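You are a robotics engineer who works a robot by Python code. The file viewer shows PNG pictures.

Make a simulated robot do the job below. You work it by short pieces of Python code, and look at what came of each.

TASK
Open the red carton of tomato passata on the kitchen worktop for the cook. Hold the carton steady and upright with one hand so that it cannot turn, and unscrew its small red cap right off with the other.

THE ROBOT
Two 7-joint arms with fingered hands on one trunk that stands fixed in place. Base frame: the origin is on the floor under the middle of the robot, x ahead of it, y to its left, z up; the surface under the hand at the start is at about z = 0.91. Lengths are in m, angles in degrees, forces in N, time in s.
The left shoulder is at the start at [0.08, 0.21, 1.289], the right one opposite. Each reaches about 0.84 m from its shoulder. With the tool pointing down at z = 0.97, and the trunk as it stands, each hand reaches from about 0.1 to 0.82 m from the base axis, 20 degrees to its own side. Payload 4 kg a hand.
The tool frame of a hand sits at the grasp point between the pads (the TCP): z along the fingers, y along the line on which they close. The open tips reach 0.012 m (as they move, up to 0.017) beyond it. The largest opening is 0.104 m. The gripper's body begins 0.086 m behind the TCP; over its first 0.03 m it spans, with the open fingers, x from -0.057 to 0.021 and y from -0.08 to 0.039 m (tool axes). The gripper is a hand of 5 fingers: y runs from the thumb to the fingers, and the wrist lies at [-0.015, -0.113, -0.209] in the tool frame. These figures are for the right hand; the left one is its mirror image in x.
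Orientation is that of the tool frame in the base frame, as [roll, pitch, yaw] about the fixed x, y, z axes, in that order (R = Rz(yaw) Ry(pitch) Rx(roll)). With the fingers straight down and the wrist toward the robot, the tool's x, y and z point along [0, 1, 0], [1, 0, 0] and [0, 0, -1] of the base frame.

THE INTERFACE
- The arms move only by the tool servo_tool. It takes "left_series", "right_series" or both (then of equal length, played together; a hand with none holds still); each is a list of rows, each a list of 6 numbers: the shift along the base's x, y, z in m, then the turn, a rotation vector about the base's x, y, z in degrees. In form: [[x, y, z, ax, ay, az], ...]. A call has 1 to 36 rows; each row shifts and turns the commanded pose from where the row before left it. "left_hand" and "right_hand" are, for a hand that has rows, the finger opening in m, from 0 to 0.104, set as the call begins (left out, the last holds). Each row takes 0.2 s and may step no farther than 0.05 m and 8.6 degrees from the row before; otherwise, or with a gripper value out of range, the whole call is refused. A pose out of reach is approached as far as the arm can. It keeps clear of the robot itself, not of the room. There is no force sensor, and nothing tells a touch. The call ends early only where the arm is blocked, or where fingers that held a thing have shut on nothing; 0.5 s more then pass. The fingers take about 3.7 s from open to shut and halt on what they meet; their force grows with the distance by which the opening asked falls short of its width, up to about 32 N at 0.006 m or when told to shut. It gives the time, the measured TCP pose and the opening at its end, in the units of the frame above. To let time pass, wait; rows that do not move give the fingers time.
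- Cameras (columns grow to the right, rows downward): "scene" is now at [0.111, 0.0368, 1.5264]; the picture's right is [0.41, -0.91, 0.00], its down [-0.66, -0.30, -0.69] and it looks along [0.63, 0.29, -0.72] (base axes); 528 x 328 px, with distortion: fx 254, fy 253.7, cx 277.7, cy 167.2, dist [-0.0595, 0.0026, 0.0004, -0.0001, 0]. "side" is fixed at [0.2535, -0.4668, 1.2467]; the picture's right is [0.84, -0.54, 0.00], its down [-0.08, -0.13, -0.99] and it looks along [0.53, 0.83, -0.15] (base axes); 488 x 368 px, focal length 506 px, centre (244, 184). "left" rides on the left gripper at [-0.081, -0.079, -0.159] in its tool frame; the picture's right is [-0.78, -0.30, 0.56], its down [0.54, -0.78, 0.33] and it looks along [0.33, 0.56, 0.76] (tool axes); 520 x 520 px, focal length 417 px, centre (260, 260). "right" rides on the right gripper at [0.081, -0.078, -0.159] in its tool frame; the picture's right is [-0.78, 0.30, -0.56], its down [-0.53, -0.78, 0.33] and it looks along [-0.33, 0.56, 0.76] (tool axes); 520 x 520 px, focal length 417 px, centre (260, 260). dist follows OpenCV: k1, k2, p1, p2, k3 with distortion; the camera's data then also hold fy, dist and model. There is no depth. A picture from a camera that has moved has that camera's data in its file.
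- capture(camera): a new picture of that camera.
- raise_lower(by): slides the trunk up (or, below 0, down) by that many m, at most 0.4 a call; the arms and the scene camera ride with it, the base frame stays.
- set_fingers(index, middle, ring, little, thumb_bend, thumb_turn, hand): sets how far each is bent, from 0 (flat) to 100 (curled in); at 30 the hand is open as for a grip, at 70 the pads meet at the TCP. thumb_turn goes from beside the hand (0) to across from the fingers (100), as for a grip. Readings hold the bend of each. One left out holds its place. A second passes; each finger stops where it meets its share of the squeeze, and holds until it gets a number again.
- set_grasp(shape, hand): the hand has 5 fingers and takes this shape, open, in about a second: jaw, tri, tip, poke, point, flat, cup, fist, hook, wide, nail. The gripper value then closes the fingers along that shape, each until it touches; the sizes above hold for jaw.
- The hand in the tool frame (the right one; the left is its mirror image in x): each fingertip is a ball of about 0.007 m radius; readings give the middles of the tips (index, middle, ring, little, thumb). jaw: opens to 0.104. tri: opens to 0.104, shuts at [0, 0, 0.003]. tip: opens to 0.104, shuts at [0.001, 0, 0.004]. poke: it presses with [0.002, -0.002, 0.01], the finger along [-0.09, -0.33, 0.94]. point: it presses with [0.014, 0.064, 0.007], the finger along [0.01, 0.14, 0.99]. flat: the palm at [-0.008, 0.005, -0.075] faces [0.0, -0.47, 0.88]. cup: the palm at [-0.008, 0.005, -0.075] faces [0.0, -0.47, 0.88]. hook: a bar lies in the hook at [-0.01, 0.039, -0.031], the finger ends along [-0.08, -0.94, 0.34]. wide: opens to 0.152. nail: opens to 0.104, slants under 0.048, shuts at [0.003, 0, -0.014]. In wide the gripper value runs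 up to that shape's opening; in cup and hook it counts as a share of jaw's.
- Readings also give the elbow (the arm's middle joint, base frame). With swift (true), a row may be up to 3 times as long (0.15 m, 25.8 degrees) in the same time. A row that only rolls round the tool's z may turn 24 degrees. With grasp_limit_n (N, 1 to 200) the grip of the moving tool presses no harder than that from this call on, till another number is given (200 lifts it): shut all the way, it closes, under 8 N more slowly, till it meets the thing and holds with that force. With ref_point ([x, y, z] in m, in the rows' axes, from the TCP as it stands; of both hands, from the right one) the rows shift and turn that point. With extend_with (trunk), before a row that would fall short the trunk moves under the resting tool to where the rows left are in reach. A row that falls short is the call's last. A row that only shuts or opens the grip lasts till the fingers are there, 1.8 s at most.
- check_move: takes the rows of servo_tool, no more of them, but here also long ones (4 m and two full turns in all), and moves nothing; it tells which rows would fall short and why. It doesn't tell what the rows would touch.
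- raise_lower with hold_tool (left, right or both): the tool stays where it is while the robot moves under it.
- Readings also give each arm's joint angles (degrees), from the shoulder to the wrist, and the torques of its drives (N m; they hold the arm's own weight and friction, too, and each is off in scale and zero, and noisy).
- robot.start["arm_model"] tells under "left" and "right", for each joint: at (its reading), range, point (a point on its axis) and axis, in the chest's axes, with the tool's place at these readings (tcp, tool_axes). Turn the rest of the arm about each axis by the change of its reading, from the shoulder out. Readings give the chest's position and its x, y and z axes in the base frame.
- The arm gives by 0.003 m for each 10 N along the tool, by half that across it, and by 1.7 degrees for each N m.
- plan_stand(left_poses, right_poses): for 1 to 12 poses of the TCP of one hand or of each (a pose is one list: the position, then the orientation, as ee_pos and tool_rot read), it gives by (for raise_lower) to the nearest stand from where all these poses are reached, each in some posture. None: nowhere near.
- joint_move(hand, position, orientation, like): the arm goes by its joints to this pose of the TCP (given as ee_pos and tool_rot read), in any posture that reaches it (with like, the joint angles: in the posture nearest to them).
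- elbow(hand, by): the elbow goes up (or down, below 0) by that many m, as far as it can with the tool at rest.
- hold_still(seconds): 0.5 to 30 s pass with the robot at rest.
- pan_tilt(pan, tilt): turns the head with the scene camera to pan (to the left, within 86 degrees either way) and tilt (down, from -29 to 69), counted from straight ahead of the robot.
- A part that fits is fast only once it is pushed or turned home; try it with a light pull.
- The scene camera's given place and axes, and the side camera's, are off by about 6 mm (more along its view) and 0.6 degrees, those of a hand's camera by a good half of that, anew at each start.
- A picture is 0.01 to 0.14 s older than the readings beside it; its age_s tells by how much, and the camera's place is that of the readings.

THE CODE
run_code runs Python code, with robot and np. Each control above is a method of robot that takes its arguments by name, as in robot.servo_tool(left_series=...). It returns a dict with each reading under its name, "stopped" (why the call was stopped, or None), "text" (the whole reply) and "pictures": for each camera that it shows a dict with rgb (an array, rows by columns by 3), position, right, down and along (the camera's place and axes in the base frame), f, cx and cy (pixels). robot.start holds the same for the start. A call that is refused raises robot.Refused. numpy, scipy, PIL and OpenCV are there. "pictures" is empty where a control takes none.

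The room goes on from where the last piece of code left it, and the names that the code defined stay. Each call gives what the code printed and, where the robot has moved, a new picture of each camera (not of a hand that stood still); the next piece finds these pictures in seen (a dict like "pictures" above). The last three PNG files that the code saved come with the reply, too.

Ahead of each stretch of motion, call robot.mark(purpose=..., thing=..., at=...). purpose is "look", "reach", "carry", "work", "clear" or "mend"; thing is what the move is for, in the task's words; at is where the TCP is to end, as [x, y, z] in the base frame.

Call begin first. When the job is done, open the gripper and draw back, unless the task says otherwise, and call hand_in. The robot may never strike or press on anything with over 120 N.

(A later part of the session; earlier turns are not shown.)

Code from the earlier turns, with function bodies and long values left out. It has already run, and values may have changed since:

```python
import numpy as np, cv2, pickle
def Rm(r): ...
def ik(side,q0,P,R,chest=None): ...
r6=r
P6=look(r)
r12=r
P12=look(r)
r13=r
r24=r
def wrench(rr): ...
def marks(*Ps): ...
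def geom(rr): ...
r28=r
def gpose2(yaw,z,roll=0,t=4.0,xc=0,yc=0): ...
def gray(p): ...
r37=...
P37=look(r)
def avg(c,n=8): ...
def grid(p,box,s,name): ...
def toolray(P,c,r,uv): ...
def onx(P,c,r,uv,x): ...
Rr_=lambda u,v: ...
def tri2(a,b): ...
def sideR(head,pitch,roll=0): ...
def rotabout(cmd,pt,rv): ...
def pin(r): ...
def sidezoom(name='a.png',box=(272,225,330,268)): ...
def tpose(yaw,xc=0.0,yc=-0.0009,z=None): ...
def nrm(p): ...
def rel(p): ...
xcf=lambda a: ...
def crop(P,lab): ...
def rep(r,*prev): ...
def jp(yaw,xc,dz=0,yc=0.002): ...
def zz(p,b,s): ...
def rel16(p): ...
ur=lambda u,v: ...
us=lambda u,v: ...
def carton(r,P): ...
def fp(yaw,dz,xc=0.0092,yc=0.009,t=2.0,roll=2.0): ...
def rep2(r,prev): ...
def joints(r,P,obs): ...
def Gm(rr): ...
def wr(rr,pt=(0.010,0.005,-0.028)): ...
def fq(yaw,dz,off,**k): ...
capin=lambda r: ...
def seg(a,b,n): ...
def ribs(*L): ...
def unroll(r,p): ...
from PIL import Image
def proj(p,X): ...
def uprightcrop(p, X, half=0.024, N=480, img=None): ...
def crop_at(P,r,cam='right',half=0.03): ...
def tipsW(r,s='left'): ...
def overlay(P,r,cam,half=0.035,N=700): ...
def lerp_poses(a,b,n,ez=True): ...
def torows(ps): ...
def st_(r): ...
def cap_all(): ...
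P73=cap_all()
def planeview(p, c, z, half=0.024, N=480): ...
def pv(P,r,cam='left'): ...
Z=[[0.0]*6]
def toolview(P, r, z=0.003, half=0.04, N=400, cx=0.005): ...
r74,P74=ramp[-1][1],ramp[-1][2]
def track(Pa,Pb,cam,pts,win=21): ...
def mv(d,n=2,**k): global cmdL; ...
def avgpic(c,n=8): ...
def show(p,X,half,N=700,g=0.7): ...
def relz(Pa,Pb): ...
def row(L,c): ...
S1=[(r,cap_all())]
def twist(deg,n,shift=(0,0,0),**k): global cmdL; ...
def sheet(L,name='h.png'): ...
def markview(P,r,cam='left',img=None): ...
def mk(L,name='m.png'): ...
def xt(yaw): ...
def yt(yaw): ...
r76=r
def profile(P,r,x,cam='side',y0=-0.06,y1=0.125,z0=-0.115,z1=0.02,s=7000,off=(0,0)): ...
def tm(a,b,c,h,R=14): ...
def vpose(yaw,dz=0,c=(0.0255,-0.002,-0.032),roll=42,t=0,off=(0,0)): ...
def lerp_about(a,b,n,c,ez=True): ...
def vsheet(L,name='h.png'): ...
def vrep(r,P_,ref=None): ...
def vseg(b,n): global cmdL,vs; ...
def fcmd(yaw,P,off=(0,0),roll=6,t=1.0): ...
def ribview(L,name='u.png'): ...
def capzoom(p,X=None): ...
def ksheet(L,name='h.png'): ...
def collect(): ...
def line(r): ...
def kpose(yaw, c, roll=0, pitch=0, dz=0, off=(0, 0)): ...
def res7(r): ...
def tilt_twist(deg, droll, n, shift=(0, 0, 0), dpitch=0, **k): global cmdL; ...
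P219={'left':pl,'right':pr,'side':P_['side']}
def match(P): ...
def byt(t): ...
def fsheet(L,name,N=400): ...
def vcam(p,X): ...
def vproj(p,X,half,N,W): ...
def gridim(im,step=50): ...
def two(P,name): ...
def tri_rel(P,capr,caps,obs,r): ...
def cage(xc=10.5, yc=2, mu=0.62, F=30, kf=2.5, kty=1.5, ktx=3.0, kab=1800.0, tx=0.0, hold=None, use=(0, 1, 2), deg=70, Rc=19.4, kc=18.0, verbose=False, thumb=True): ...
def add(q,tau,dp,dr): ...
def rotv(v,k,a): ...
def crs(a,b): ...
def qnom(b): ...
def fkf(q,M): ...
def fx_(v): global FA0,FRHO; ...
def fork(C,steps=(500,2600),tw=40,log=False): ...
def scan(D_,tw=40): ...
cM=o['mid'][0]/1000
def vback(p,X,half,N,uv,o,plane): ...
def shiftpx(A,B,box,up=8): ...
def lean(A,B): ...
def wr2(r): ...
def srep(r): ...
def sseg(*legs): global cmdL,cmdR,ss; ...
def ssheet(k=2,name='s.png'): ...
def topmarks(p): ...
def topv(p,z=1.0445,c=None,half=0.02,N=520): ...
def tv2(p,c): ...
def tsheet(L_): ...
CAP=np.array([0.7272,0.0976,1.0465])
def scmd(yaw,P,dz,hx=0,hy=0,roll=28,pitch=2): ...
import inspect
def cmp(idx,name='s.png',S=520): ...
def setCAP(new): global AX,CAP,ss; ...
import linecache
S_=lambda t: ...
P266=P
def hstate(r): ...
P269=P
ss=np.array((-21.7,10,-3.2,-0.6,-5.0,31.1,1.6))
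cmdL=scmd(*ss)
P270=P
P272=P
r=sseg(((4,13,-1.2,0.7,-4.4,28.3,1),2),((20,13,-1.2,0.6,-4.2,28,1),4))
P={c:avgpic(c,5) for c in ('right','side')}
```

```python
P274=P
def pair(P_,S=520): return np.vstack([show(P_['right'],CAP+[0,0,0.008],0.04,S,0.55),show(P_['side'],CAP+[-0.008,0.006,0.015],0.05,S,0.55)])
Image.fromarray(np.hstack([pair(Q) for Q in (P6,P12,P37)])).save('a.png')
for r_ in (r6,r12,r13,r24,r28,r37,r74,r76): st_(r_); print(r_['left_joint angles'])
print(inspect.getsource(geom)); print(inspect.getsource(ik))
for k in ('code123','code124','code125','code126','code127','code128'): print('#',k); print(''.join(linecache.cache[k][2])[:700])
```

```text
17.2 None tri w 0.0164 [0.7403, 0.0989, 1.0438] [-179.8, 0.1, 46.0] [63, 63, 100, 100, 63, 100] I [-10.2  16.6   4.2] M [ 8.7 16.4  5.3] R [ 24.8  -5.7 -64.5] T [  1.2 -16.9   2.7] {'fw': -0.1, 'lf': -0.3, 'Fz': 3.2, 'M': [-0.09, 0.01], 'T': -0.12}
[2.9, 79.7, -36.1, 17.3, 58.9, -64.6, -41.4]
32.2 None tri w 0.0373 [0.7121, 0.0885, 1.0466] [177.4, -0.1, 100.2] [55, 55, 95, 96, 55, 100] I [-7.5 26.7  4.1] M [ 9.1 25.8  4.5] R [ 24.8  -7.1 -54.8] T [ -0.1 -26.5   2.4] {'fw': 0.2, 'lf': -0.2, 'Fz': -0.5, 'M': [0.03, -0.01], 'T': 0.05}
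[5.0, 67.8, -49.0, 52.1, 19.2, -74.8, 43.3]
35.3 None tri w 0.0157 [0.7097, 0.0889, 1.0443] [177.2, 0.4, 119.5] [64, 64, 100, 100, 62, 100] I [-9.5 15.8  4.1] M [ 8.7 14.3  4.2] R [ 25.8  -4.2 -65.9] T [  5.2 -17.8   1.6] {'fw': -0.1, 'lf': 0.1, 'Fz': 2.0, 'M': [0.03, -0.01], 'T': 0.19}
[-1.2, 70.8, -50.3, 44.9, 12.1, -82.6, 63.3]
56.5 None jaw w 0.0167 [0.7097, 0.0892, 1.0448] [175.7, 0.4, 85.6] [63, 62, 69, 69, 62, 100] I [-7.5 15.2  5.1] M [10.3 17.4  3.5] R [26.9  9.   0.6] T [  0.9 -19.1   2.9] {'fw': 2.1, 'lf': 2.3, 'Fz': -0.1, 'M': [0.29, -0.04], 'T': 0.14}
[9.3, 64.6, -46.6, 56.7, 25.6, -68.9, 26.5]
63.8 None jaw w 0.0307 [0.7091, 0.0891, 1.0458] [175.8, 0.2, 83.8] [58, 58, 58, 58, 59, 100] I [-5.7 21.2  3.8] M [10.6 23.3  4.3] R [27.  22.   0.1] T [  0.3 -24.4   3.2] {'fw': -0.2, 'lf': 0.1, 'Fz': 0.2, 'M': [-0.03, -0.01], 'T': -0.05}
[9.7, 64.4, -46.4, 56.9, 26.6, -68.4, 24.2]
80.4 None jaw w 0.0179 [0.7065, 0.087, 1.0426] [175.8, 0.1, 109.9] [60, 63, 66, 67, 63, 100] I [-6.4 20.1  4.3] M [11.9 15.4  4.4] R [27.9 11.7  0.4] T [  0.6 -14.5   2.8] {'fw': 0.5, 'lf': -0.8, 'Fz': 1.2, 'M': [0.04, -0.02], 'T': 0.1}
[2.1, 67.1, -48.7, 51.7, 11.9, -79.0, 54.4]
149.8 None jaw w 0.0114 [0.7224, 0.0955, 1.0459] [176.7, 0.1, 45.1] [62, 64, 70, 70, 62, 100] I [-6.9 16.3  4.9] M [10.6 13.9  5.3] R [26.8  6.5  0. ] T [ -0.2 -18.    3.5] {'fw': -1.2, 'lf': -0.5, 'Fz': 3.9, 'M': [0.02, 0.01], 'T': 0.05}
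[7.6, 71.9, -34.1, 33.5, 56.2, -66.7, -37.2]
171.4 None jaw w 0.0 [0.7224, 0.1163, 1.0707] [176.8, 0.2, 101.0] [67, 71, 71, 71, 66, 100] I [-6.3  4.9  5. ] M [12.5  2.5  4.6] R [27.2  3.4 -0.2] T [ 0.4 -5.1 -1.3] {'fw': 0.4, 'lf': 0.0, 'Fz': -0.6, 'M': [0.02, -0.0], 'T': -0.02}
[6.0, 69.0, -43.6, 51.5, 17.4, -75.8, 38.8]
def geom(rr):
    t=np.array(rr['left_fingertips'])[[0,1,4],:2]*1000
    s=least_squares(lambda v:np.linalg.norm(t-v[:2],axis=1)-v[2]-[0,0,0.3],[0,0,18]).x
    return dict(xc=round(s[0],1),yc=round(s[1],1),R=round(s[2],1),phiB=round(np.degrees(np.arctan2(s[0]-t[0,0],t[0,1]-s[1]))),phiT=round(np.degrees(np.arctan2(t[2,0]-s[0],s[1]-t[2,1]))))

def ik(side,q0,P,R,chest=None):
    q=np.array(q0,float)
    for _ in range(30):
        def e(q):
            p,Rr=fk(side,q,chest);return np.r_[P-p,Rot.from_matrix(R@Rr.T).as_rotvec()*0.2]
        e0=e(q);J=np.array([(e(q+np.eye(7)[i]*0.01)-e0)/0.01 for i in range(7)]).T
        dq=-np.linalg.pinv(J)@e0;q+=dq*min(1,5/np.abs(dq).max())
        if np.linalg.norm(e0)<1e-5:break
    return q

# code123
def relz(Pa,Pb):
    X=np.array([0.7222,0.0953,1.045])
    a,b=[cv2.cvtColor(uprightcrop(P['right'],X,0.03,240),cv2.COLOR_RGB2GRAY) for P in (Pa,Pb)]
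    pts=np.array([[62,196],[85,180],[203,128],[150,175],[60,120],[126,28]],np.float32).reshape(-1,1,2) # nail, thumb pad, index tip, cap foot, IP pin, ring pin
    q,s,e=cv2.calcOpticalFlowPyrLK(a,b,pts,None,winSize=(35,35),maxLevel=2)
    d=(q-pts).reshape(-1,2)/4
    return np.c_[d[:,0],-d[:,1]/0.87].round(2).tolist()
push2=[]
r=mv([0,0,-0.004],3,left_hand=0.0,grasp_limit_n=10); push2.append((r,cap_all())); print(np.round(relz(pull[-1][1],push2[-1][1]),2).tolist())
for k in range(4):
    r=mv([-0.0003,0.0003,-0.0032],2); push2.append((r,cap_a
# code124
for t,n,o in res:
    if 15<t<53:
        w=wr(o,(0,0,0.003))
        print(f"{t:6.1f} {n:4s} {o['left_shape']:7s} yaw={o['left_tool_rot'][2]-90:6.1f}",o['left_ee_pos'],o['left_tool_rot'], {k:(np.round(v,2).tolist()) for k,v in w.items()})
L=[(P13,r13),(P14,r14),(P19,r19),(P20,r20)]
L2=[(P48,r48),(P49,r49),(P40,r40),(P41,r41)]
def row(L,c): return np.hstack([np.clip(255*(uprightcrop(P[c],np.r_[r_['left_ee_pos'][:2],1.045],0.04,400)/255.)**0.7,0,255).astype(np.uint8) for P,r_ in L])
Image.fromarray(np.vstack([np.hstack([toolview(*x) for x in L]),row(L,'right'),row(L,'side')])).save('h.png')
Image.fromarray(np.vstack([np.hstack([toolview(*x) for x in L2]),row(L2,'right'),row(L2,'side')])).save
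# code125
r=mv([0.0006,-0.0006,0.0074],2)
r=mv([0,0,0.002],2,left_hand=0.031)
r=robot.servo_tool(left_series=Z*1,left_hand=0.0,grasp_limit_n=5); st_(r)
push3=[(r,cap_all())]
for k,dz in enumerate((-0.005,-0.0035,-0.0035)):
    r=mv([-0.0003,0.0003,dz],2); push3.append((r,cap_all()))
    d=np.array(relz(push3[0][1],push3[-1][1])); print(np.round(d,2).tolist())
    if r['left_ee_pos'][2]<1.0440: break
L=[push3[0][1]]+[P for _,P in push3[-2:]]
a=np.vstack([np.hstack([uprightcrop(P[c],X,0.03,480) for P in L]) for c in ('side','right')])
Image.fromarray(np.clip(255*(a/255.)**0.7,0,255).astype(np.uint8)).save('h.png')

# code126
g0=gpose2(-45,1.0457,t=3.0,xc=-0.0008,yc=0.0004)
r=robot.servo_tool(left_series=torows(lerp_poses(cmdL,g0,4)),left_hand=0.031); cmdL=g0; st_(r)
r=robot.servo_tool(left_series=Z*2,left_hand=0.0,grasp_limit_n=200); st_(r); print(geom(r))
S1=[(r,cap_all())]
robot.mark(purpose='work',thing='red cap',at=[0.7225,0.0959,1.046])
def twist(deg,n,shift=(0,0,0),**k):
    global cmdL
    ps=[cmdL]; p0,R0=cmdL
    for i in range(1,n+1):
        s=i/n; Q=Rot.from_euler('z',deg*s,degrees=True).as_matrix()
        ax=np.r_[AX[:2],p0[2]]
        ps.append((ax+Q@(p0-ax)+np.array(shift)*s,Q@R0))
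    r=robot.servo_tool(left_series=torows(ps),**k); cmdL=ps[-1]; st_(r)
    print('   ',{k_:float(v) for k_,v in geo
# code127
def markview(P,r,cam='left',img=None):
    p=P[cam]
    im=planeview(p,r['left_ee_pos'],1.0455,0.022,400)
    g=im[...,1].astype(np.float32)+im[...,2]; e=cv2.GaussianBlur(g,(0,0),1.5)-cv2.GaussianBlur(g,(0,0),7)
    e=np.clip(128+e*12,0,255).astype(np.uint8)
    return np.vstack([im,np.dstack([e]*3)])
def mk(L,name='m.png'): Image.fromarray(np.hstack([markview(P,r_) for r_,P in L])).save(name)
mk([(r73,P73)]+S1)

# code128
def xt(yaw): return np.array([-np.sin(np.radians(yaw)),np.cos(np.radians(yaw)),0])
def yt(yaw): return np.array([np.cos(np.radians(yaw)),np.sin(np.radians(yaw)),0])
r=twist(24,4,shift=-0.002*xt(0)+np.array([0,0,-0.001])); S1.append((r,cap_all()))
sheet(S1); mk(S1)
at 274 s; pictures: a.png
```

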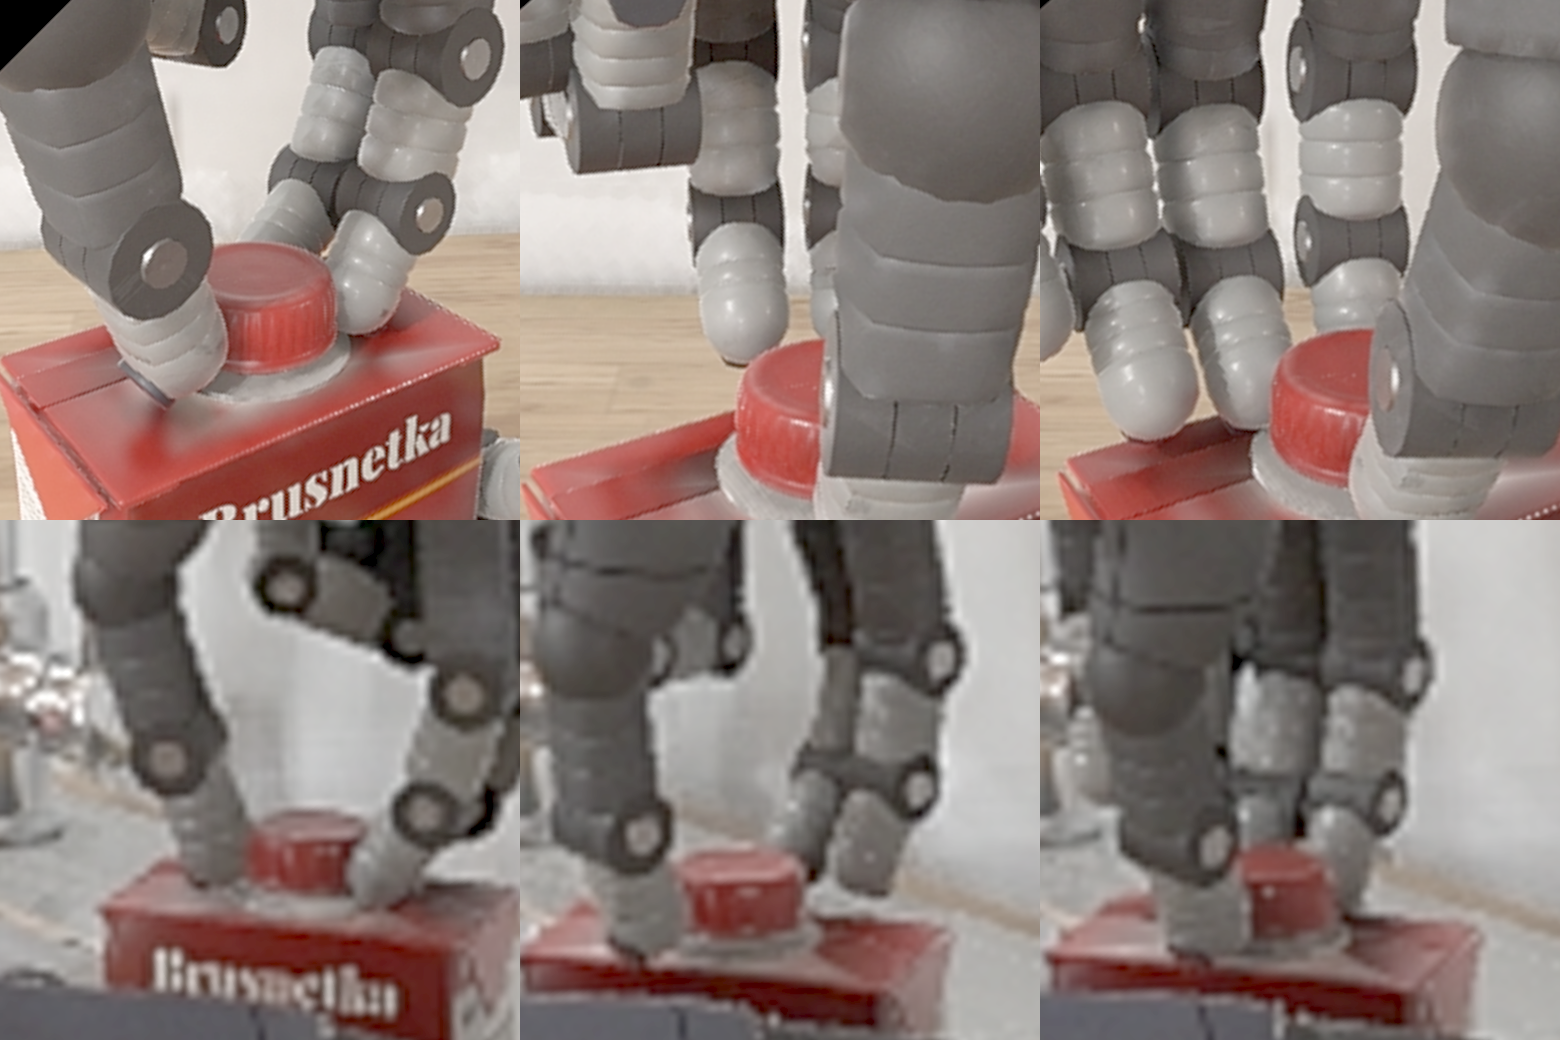

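```python
AX=np.array([0.7270,0.0968,1.0465])
hov=gpose2(-40,1.069,t=3.0)
robot.mark(purpose='reach',thing='red cap',at=[float(v) for v in gpose2(-50,1.046,t=3.0)[0]])
r=robot.set_fingers(hand='left',ring=100); st_(r); srep(r)
a1=scmd(20,0,1,3.3,-4.6,28,1); a2=scmd(19,0,14,3.0,-4.6,27,1); a3=scmd(14,0,26,2.5,-4.6,24,1.2)
ps=lerp_about(cmdL,a1,2,cM,False)+lerp_about(a1,a2,2,cM,False)[1:]+[a3]+lerp_about(a3,hov,8,cM,False)[1:]
rw_=torows(ps); print(np.round([[np.linalg.norm(x[:3]),np.linalg.norm(x[3:])] for x in rw_],3).T)
print(robot.check_move(left_series=rw_+torows([hov,gpose2(-50,1.046,t=3.0),gpose2(-55,1.046,t=3.0),gpose2(-60,1.046,t=3.0)]))['text'])
r=robot.servo_tool(left_series=rw_); cmdL=ps[-1]; st_(r); srep(r)
P={c:avgpic(c,4) for c in ('right','side')}
two(P,'a.png'); tsheet([P219['right'],P274['right'],P['right']])
```

```text
274.9 None fingers w 0.0795 [0.7355, 0.0746, 1.0167] [179.1, 27.1, 109.4] [83, 2, 100, 100, 33, 30] I [ -4.3 -13.  -22.1] M [ 11.2 103.9 -17.5] R [ 22.5 -13.2 -62. ] T [-91.5 -43.3 -39.3] {'fw': -1.5, 'lf': -2.5, 'Fz': -10.5, 'M': [-0.26, 0.01], 'T': 0.27}
   mid-CAP [-4.4  1.7 -3.3] W [ -1.26  -2.12 -11.71  -0.03  -0.01   0.03] [-1.22 -9.28 -1.71 -3.23  0.76 -1.39 -0.06] [ 0.007 -0.012  0.01  -0.702  0.134  0.699]
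   R [0.7294, 0.0971, 0.9953] [-0.47 -0.41  0.75] [0.59, 12.67, -0.93, 4.27, -0.26, 0.4, -0.13] [0.0028, 0.001, 1.2901] foot ([2.75, 0.88], 0.88) top ([4.88, 1.0], 0.69)
[[0.005 0.005 0.006 0.006 0.011 0.004 0.004 0.004 0.004 0.004 0.004 0.005 0.005]
 [0.435 0.435 0.701 0.701 5.784 7.242 7.242 7.242 7.242 7.242 7.242 7.242 7.242]]
every row is in reach
left fingertips at the last pose, as now bent (base frame): [[0.715, 0.106, 1.067], [0.787, 0.013, 1.069], [0.737, 0.122, 1.107], [0.749, 0.126, 1.113], [0.623, 0.088, 1.083]]
277.9 None fingers w 0.0783 [0.7256, 0.0955, 1.0689] [176.5, -0.1, 50.0] [83, 2, 100, 100, 33, 30] I [ -5.5 -14.9 -21.5] M [ 11.2 103.9 -17.5] R [ 20.3 -10.8 -68.1] T [-91.5 -43.3 -39.3] {'fw': -0.4, 'lf': 0.3, 'Fz': 1.3, 'M': [-0.05, 0.02], 'T': -0.06}
   mid-CAP [-0.6  9.6 57.2] W [ 0.18  0.51  0.3  -0.    0.   -0.29] [-0.01  0.37  0.13 -0.05 -0.03 -0.07 -0.23] [-0.008 -0.016  0.003 -0.503  0.414  0.759]
   R [0.7305, 0.0985, 0.9954] [-0.47 -0.41  0.75] [0.81, 11.4, -0.13, 4.54, -0.19, -0.03, -0.1] [0.0032, 0.0006, 1.2906] foot ([2.75, 0.12], 0.91) top ([3.12, 0.12], 0.92)
at 278 s; pictures: scene, left, side, a.png, m.png
```

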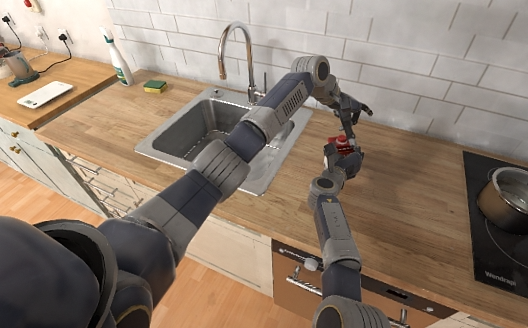

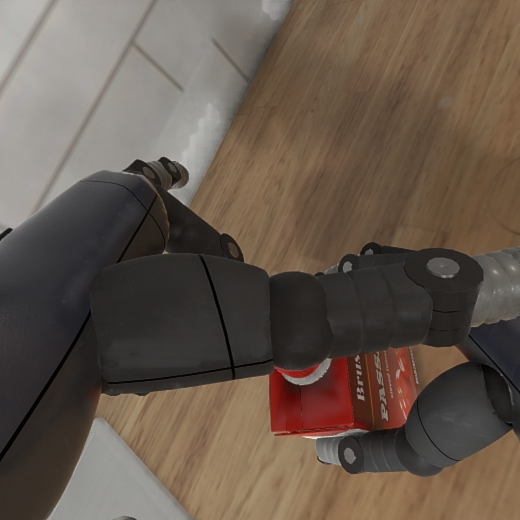

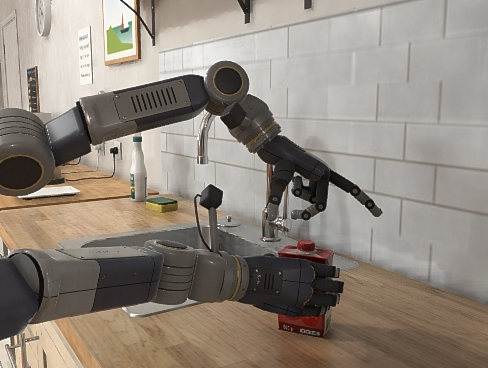

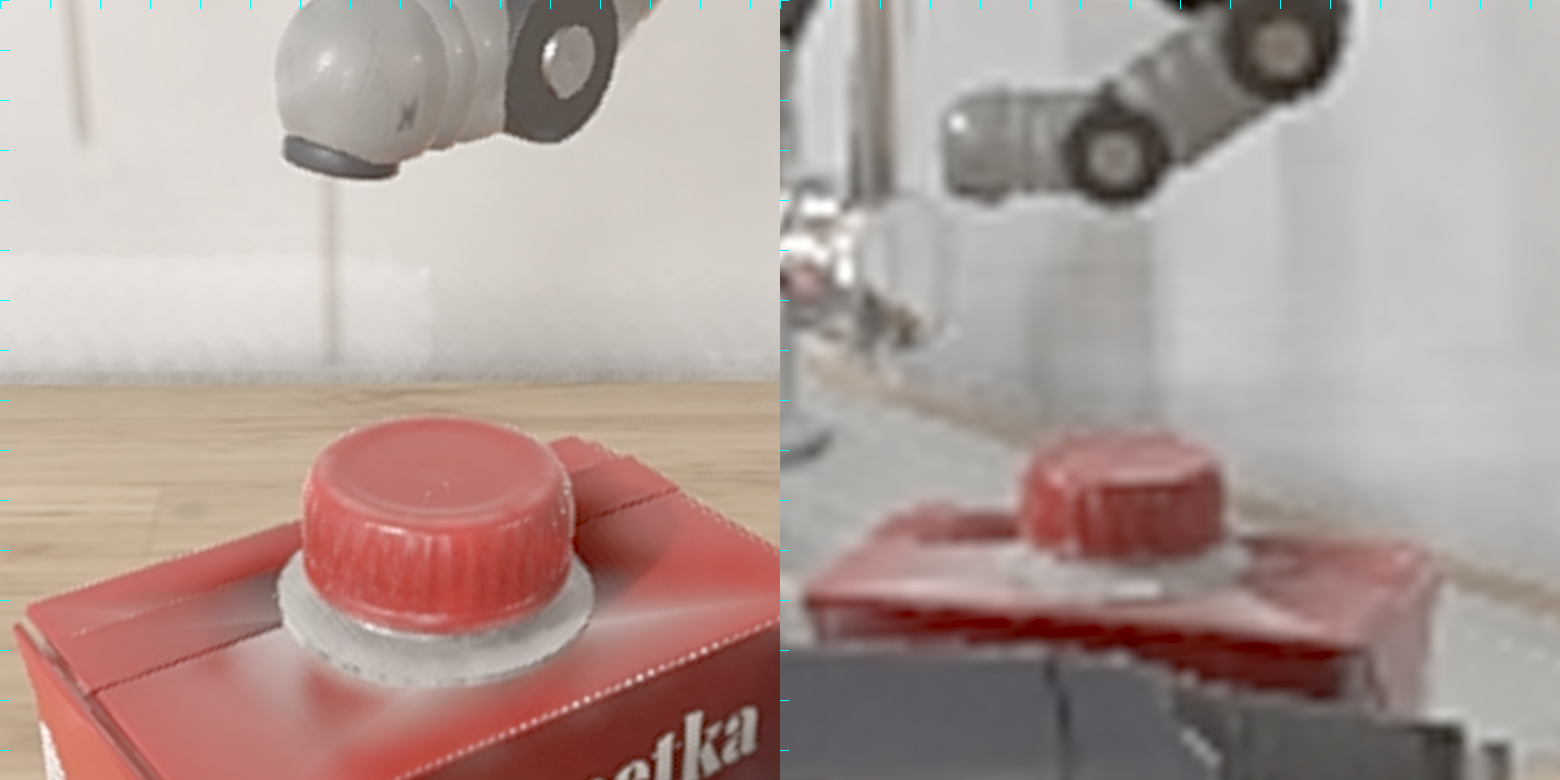

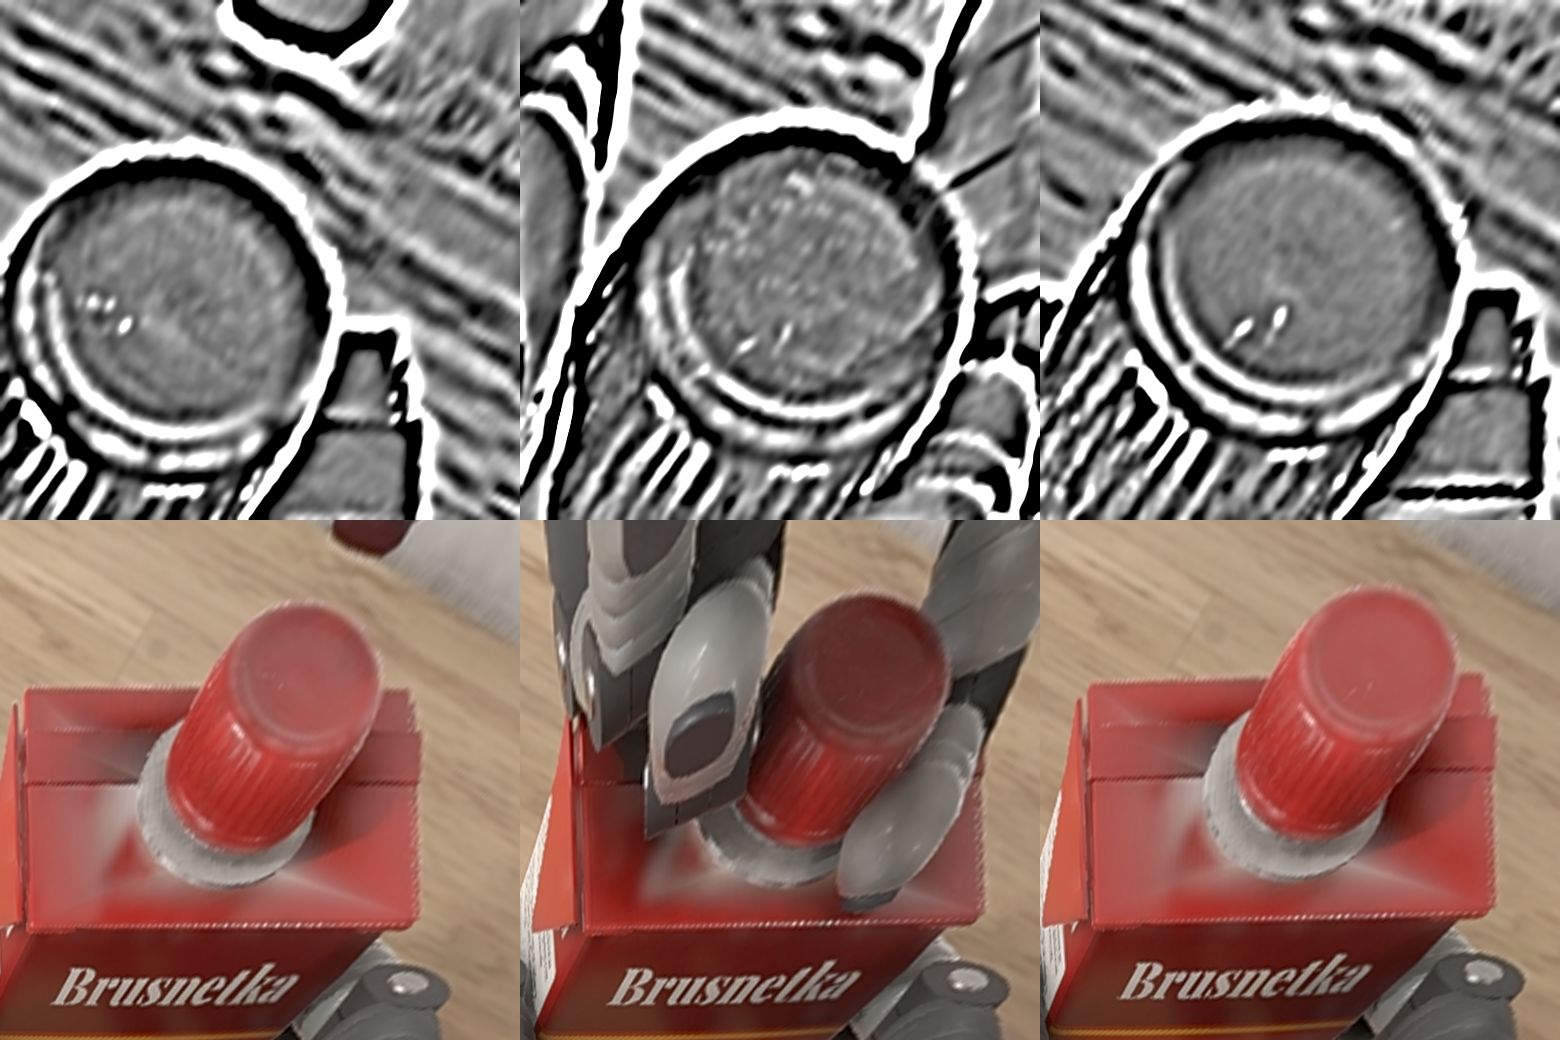

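```python
P278=P
lean(P73,P278)
Image.fromarray(np.hstack([gridim(topv(Q['right'],c=np.array([0.726,0.094]))[0]) for Q in (P73,S1[0][1],P278)])).save('b.png')
AX=np.array([0.7280,0.0965,1.0465])
r=robot.set_grasp(shape='tri',hand='left'); st_(r)
g1=gpose2(-55,1.055,t=3.0,xc=0.0005); g2=gpose2(-56,1.0475,t=3.0,xc=0.0005)
ps=lerp_poses(cmdL,g1,9,False)+lerp_poses(g1,g2,3,False)[1:]
r=robot.servo_tool(left_series=torows(ps),left_hand=0.042); cmdL=ps[-1]; st_(r); print(r['left_joint angles'],[l for l in r['text'].split('\n') if 'reach' in l])
P={c:avgpic(c,4) for c in ('right','side','left')}
two(P,'a.png')
Image.fromarray(np.hstack([toolview(P,r),toolview(P12,r12),toolview(P6,r6)])).save('m.png')
```

```text
foot ([2.25, -0.62], 0.86) top ([1.88, -0.5], 0.9)
278.8 None tri w 0.0982 [0.7256, 0.0956, 1.0688] [176.5, -0.2, 50.3] [34, 29, 96, 97, 33, 95] I [-7.8 51.1  5. ] M [ 8.6 60.6  4.1] R [ 23.5  -8.6 -56.8] T [ -4.8 -60.3   1.8] {'fw': -0.3, 'lf': -0.3, 'Fz': 0.3, 'M': [0.0, -0.0], 'T': 0.02}
281.7 None tri w 0.0425 [0.7271, 0.0957, 1.0464] [176.4, -0.5, 34.3] [54, 54, 95, 96, 53, 100] I [-9.5 28.   3.7] M [ 8.6 28.6  3.6] R [ 24.9  -7.2 -54.3] T [ -0.2 -29.5   2.7] {'fw': 0.7, 'lf': -0.6, 'Fz': 0.9, 'M': [-0.05, 0.01], 'T': -0.12}
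[4.5, 77.7, -30.5, 19.3, 62.1, -68.8, -55.6] []
at 282 s; pictures: scene, left, side, b.png, a.png, m.png
```

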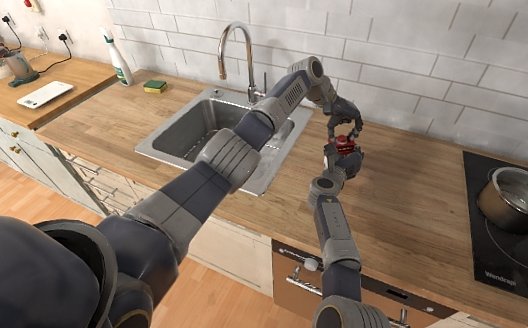

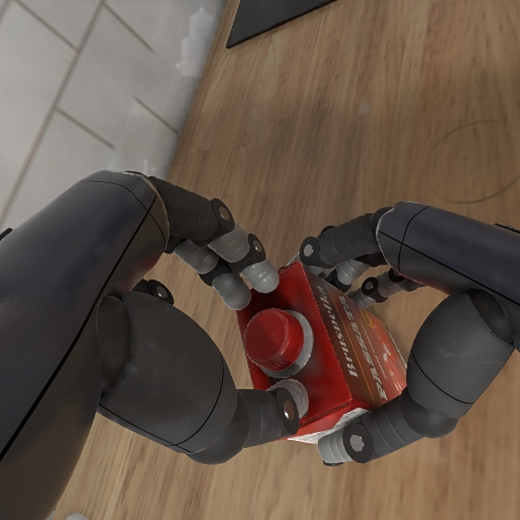

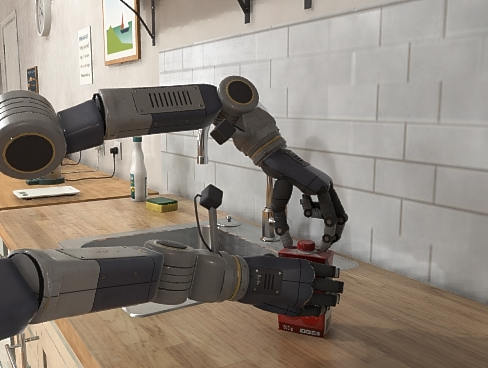

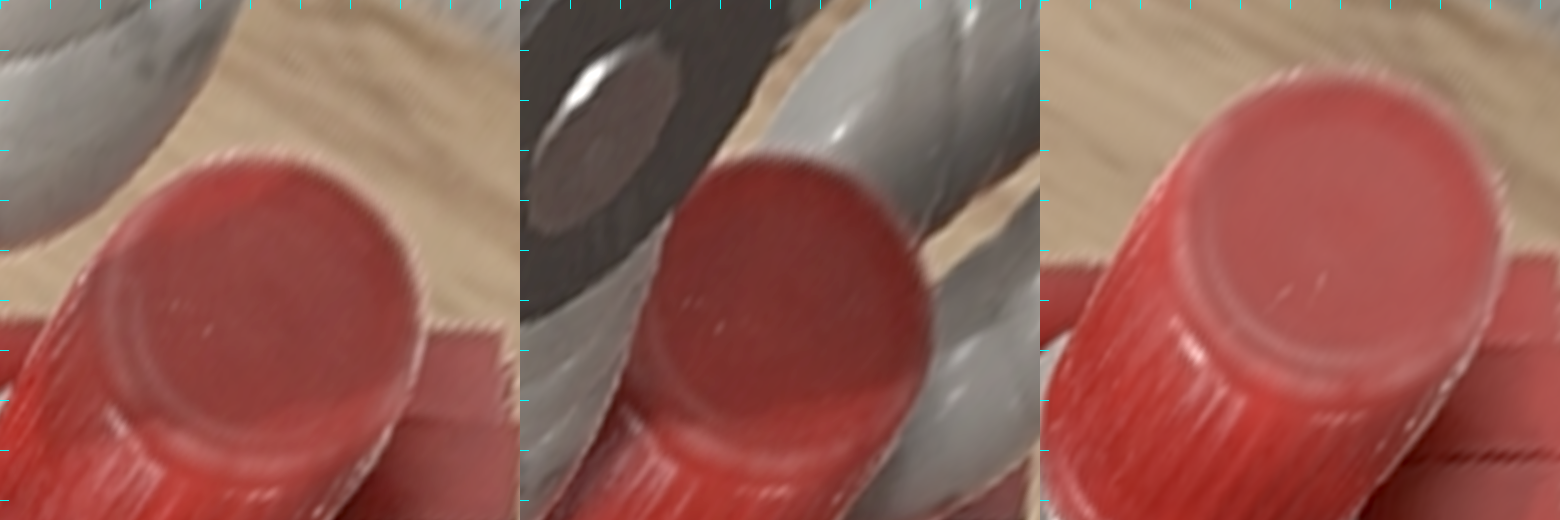

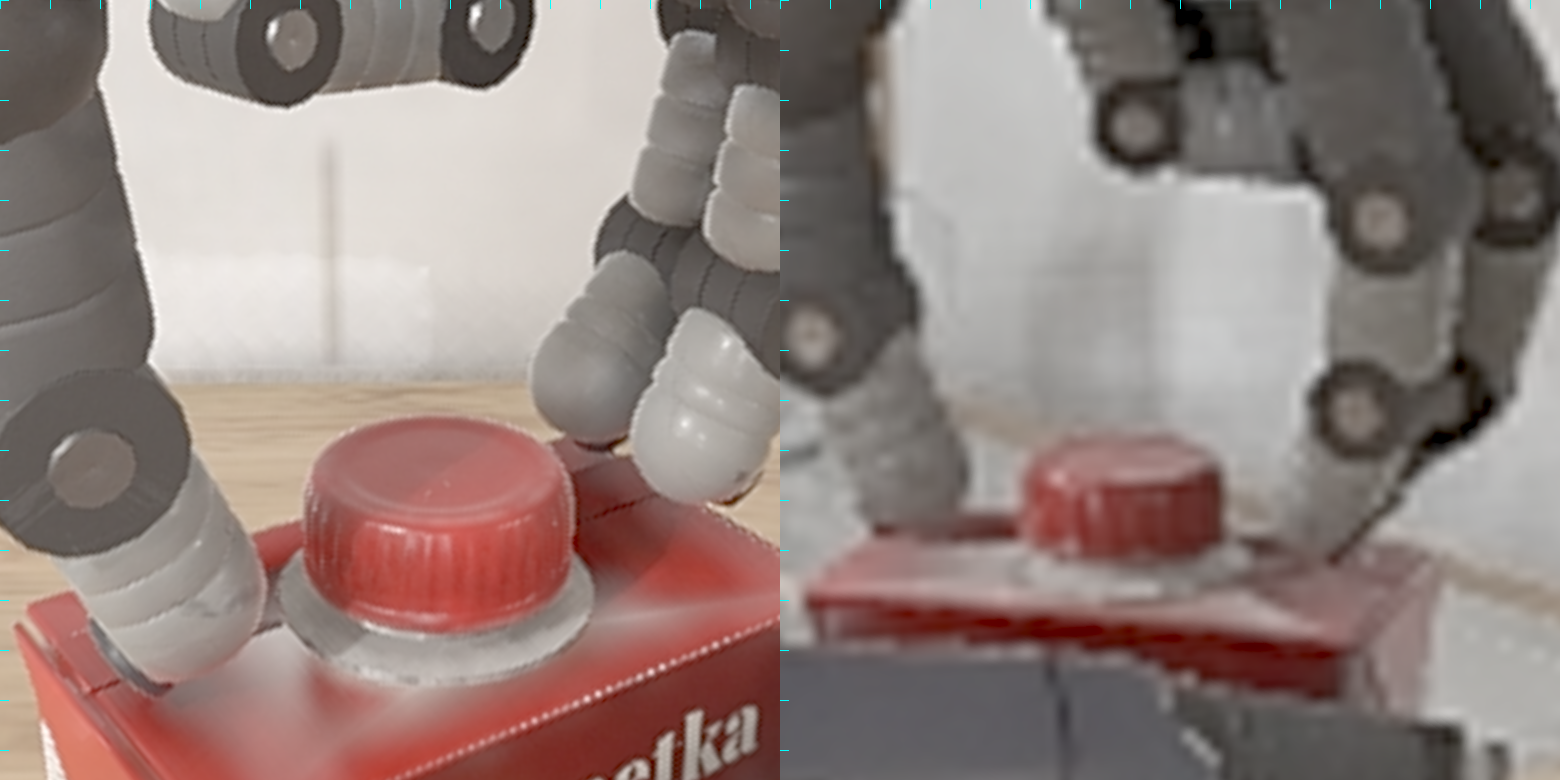

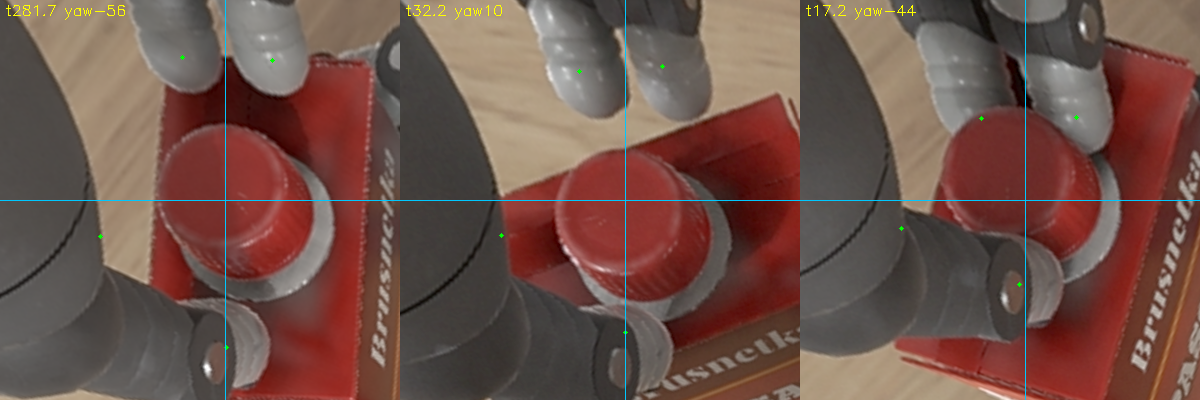

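```python
P282=P; r282=r
AX=np.array([0.7266,0.0947,1.0465])
gp3=lambda yaw,z:gpose2(yaw,z,t=3.0,xc=-0.0004,yc=0.0006)
ST=[(r282,P282)]
def frep(r):
    st_(r); P={c:avgpic(c,3) for c in ('right','side','left')}; ST.append((r,P))
    g=geom(r); c=np.array(r['left_ee_pos'])+Rm(r['left_tool_rot'])@[g['xc']/1000,g['yc']/1000,0.0035]
    print('   ',{k:float(v) for k,v in g.items()},'cap',c.round(4),'cmd',cmdL[0].round(4),'R',r['right_ee_pos'],r['right_tool_rot'],r['right_gripper_width'],r['right_joint torques'],[l for l in r['text'].split('\n') if 'reach' in l],end=' '); lean(P278,P)
    return P
def fshow(n=3):
    two(ST[-1][1],'a.png')
    Image.fromarray(np.vstack([np.hstack([toolview(P_,r_) for r_,P_ in ST[-n:]]),np.hstack([markview(P_,r_) for r_,P_ in ST[-n:]])])).save('m.png')
g0=gp3(-56,1.0462)
ps=lerp_poses(cmdL,g0,2,False)+[g0]*3
r=robot.servo_tool(left_series=torows(ps),left_hand=0.0,grasp_limit_n=18); cmdL=ps[-1]; frep(r)
robot.mark(purpose='work',thing='red cap',at=[float(v) for v in gp3(52,1.047)[0]])
ps=[cmdL]+[gp3(y,1.0462+(y+56)*7e-6) for y in np.linspace(-56,-20,6)[1:]]
r=robot.servo_tool(left_series=torows(ps)); cmdL=ps[-1]; frep(r); fshow()
```

```text
284.0 None tri w 0.0193 [0.7253, 0.0954, 1.0461] [176.4, -0.5, 34.3] [64, 63, 100, 100, 61, 100] I [-8.5 16.   4.1] M [ 9.  16.2  3.7] R [ 25.4  -6.6 -63.6] T [ -1.4 -18.2   1.3] {'fw': 0.9, 'lf': -1.7, 'Fz': -1.0, 'M': [-0.02, 0.01], 'T': -0.04}
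    {'xc': 0.4, 'yc': 0.2, 'R': 18.2, 'phiB': 29.0, 'phiT': -6.0} cap [0.7259 0.0953 1.0426] cmd [0.7265 0.0956 1.0462] R [0.7306, 0.0983, 0.9954] [177.7, -72.1, 34.0] 0.063 [0.47, 11.47, -0.33, 4.43, -0.18, -0.05, -0.06] [] foot ([0.12, 0.0], 0.97) top ([0.25, 0.0], 0.88)
285.4 None tri w 0.0192 [0.7255, 0.0932, 1.0457] [176.3, -0.2, 70.5] [64, 63, 100, 100, 62, 100] I [-8.1 14.3  3.6] M [ 9.  16.2  3.7] R [ 24.9  -3.5 -65.7] T [  1.8 -17.4   2. ] {'fw': -1.8, 'lf': 0.7, 'Fz': 0.8, 'M': [0.0, -0.01], 'T': -0.0}
    {'xc': 2.1, 'yc': 0.3, 'R': 17.4, 'phiB': 36.0, 'phiT': -1.0} cap [0.7267 0.095  1.0422] cmd [0.726  0.0953 1.0465] R [0.7305, 0.0983, 0.9954] [177.7, -72.1, 34.0] 0.063 [0.68, 11.29, -0.43, 4.2, -0.13, 0.05, -0.06] [] foot ([0.12, 0.0], 0.96) top ([0.12, 0.12], 0.84)
at 285 s; pictures: scene, left, side, a.png, m.png
```

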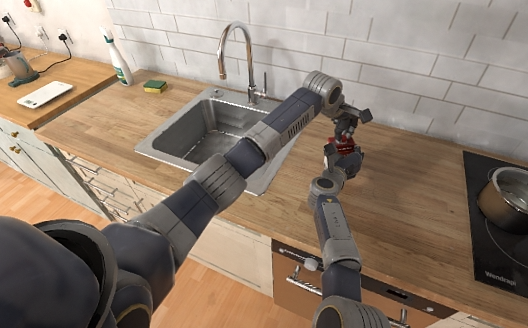

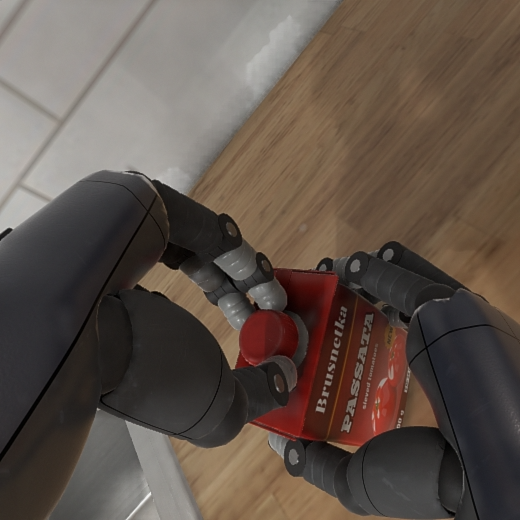

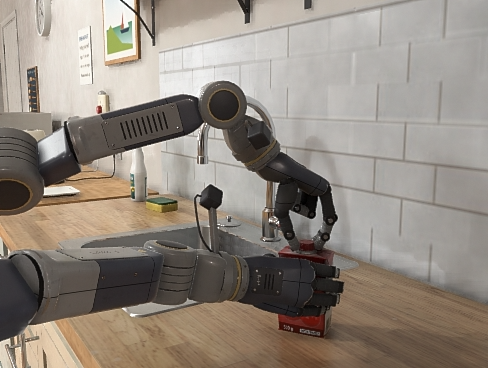

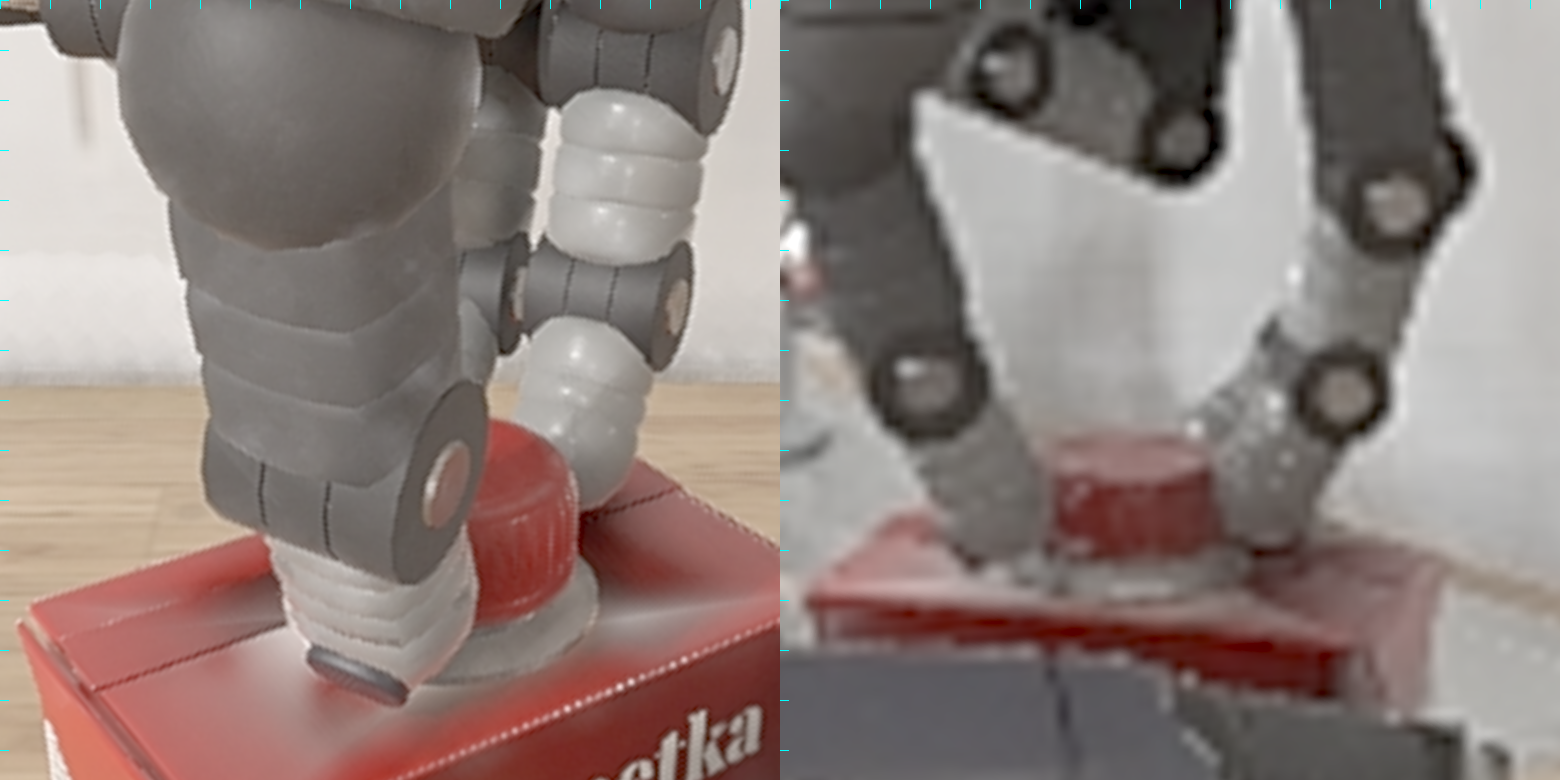

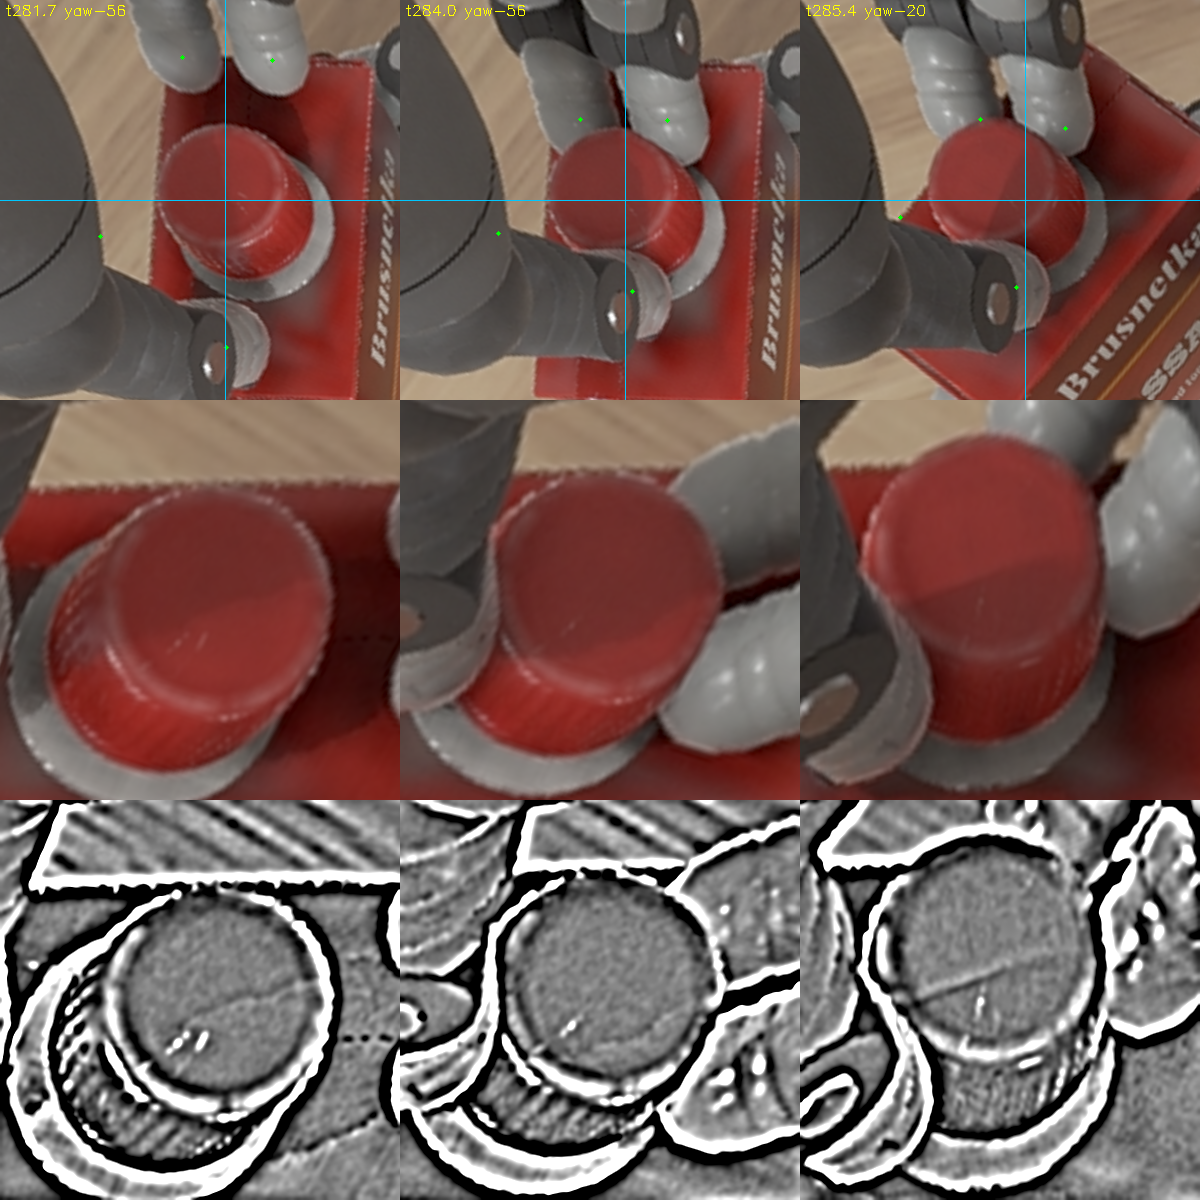

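```python
AX=np.array([0.7267,0.0955,1.0465])
def stroke(y0,y1,z0,z1,**k):
    global cmdL
    n=int(np.ceil(abs(y1-y0)/8.4)); d=cmdL[0]-gp3(y0,z0)[0]; ps=[cmdL]
    for i in range(1,n+1):
        p,R=gp3(y0+(y1-y0)*i/n,z0+(z1-z0)*i/n); ps.append((p+d*max(0,1-i/3),R))
    r=robot.servo_tool(left_series=Z*k.pop('pre',0)+torows(ps),**k); cmdL=ps[-1]; return r
r=stroke(-20,52,1.04645,1.0472); frep(r); fshow(); print(r['left_joint angles'])
```

```text
287.5 None tri w 0.0195 [0.7264, 0.0945, 1.0477] [176.5, -0.1, 142.6] [63, 64, 100, 100, 61, 100] I [-8.8 15.6  4.6] M [ 8.5 15.5  2.3] R [ 24.9  -3.5 -65.7] T [ -1.9 -18.5   3. ] {'fw': -0.7, 'lf': -0.6, 'Fz': 0.8, 'M': [-0.1, 0.04], 'T': -0.02}
    {'xc': -0.2, 'yc': -0.3, 'R': 18.0, 'phiB': 28.0, 'phiT': -5.0} cap [0.7265 0.0943 1.0442] cmd [0.7259 0.0951 1.0472] R [0.7311, 0.0973, 0.9957] [178.1, -72.2, 33.5] 0.0631 [0.29, 11.45, -0.16, 4.43, -0.09, 0.09, -0.12] [] foot ([0.12, 0.0], 0.92) top ([0.12, 0.12], 0.88)
[-16.8, 82.5, -44.6, 10.4, 4.4, -81.4, 79.9]
at 288 s; pictures: scene, left, side, a.png, m.png
```

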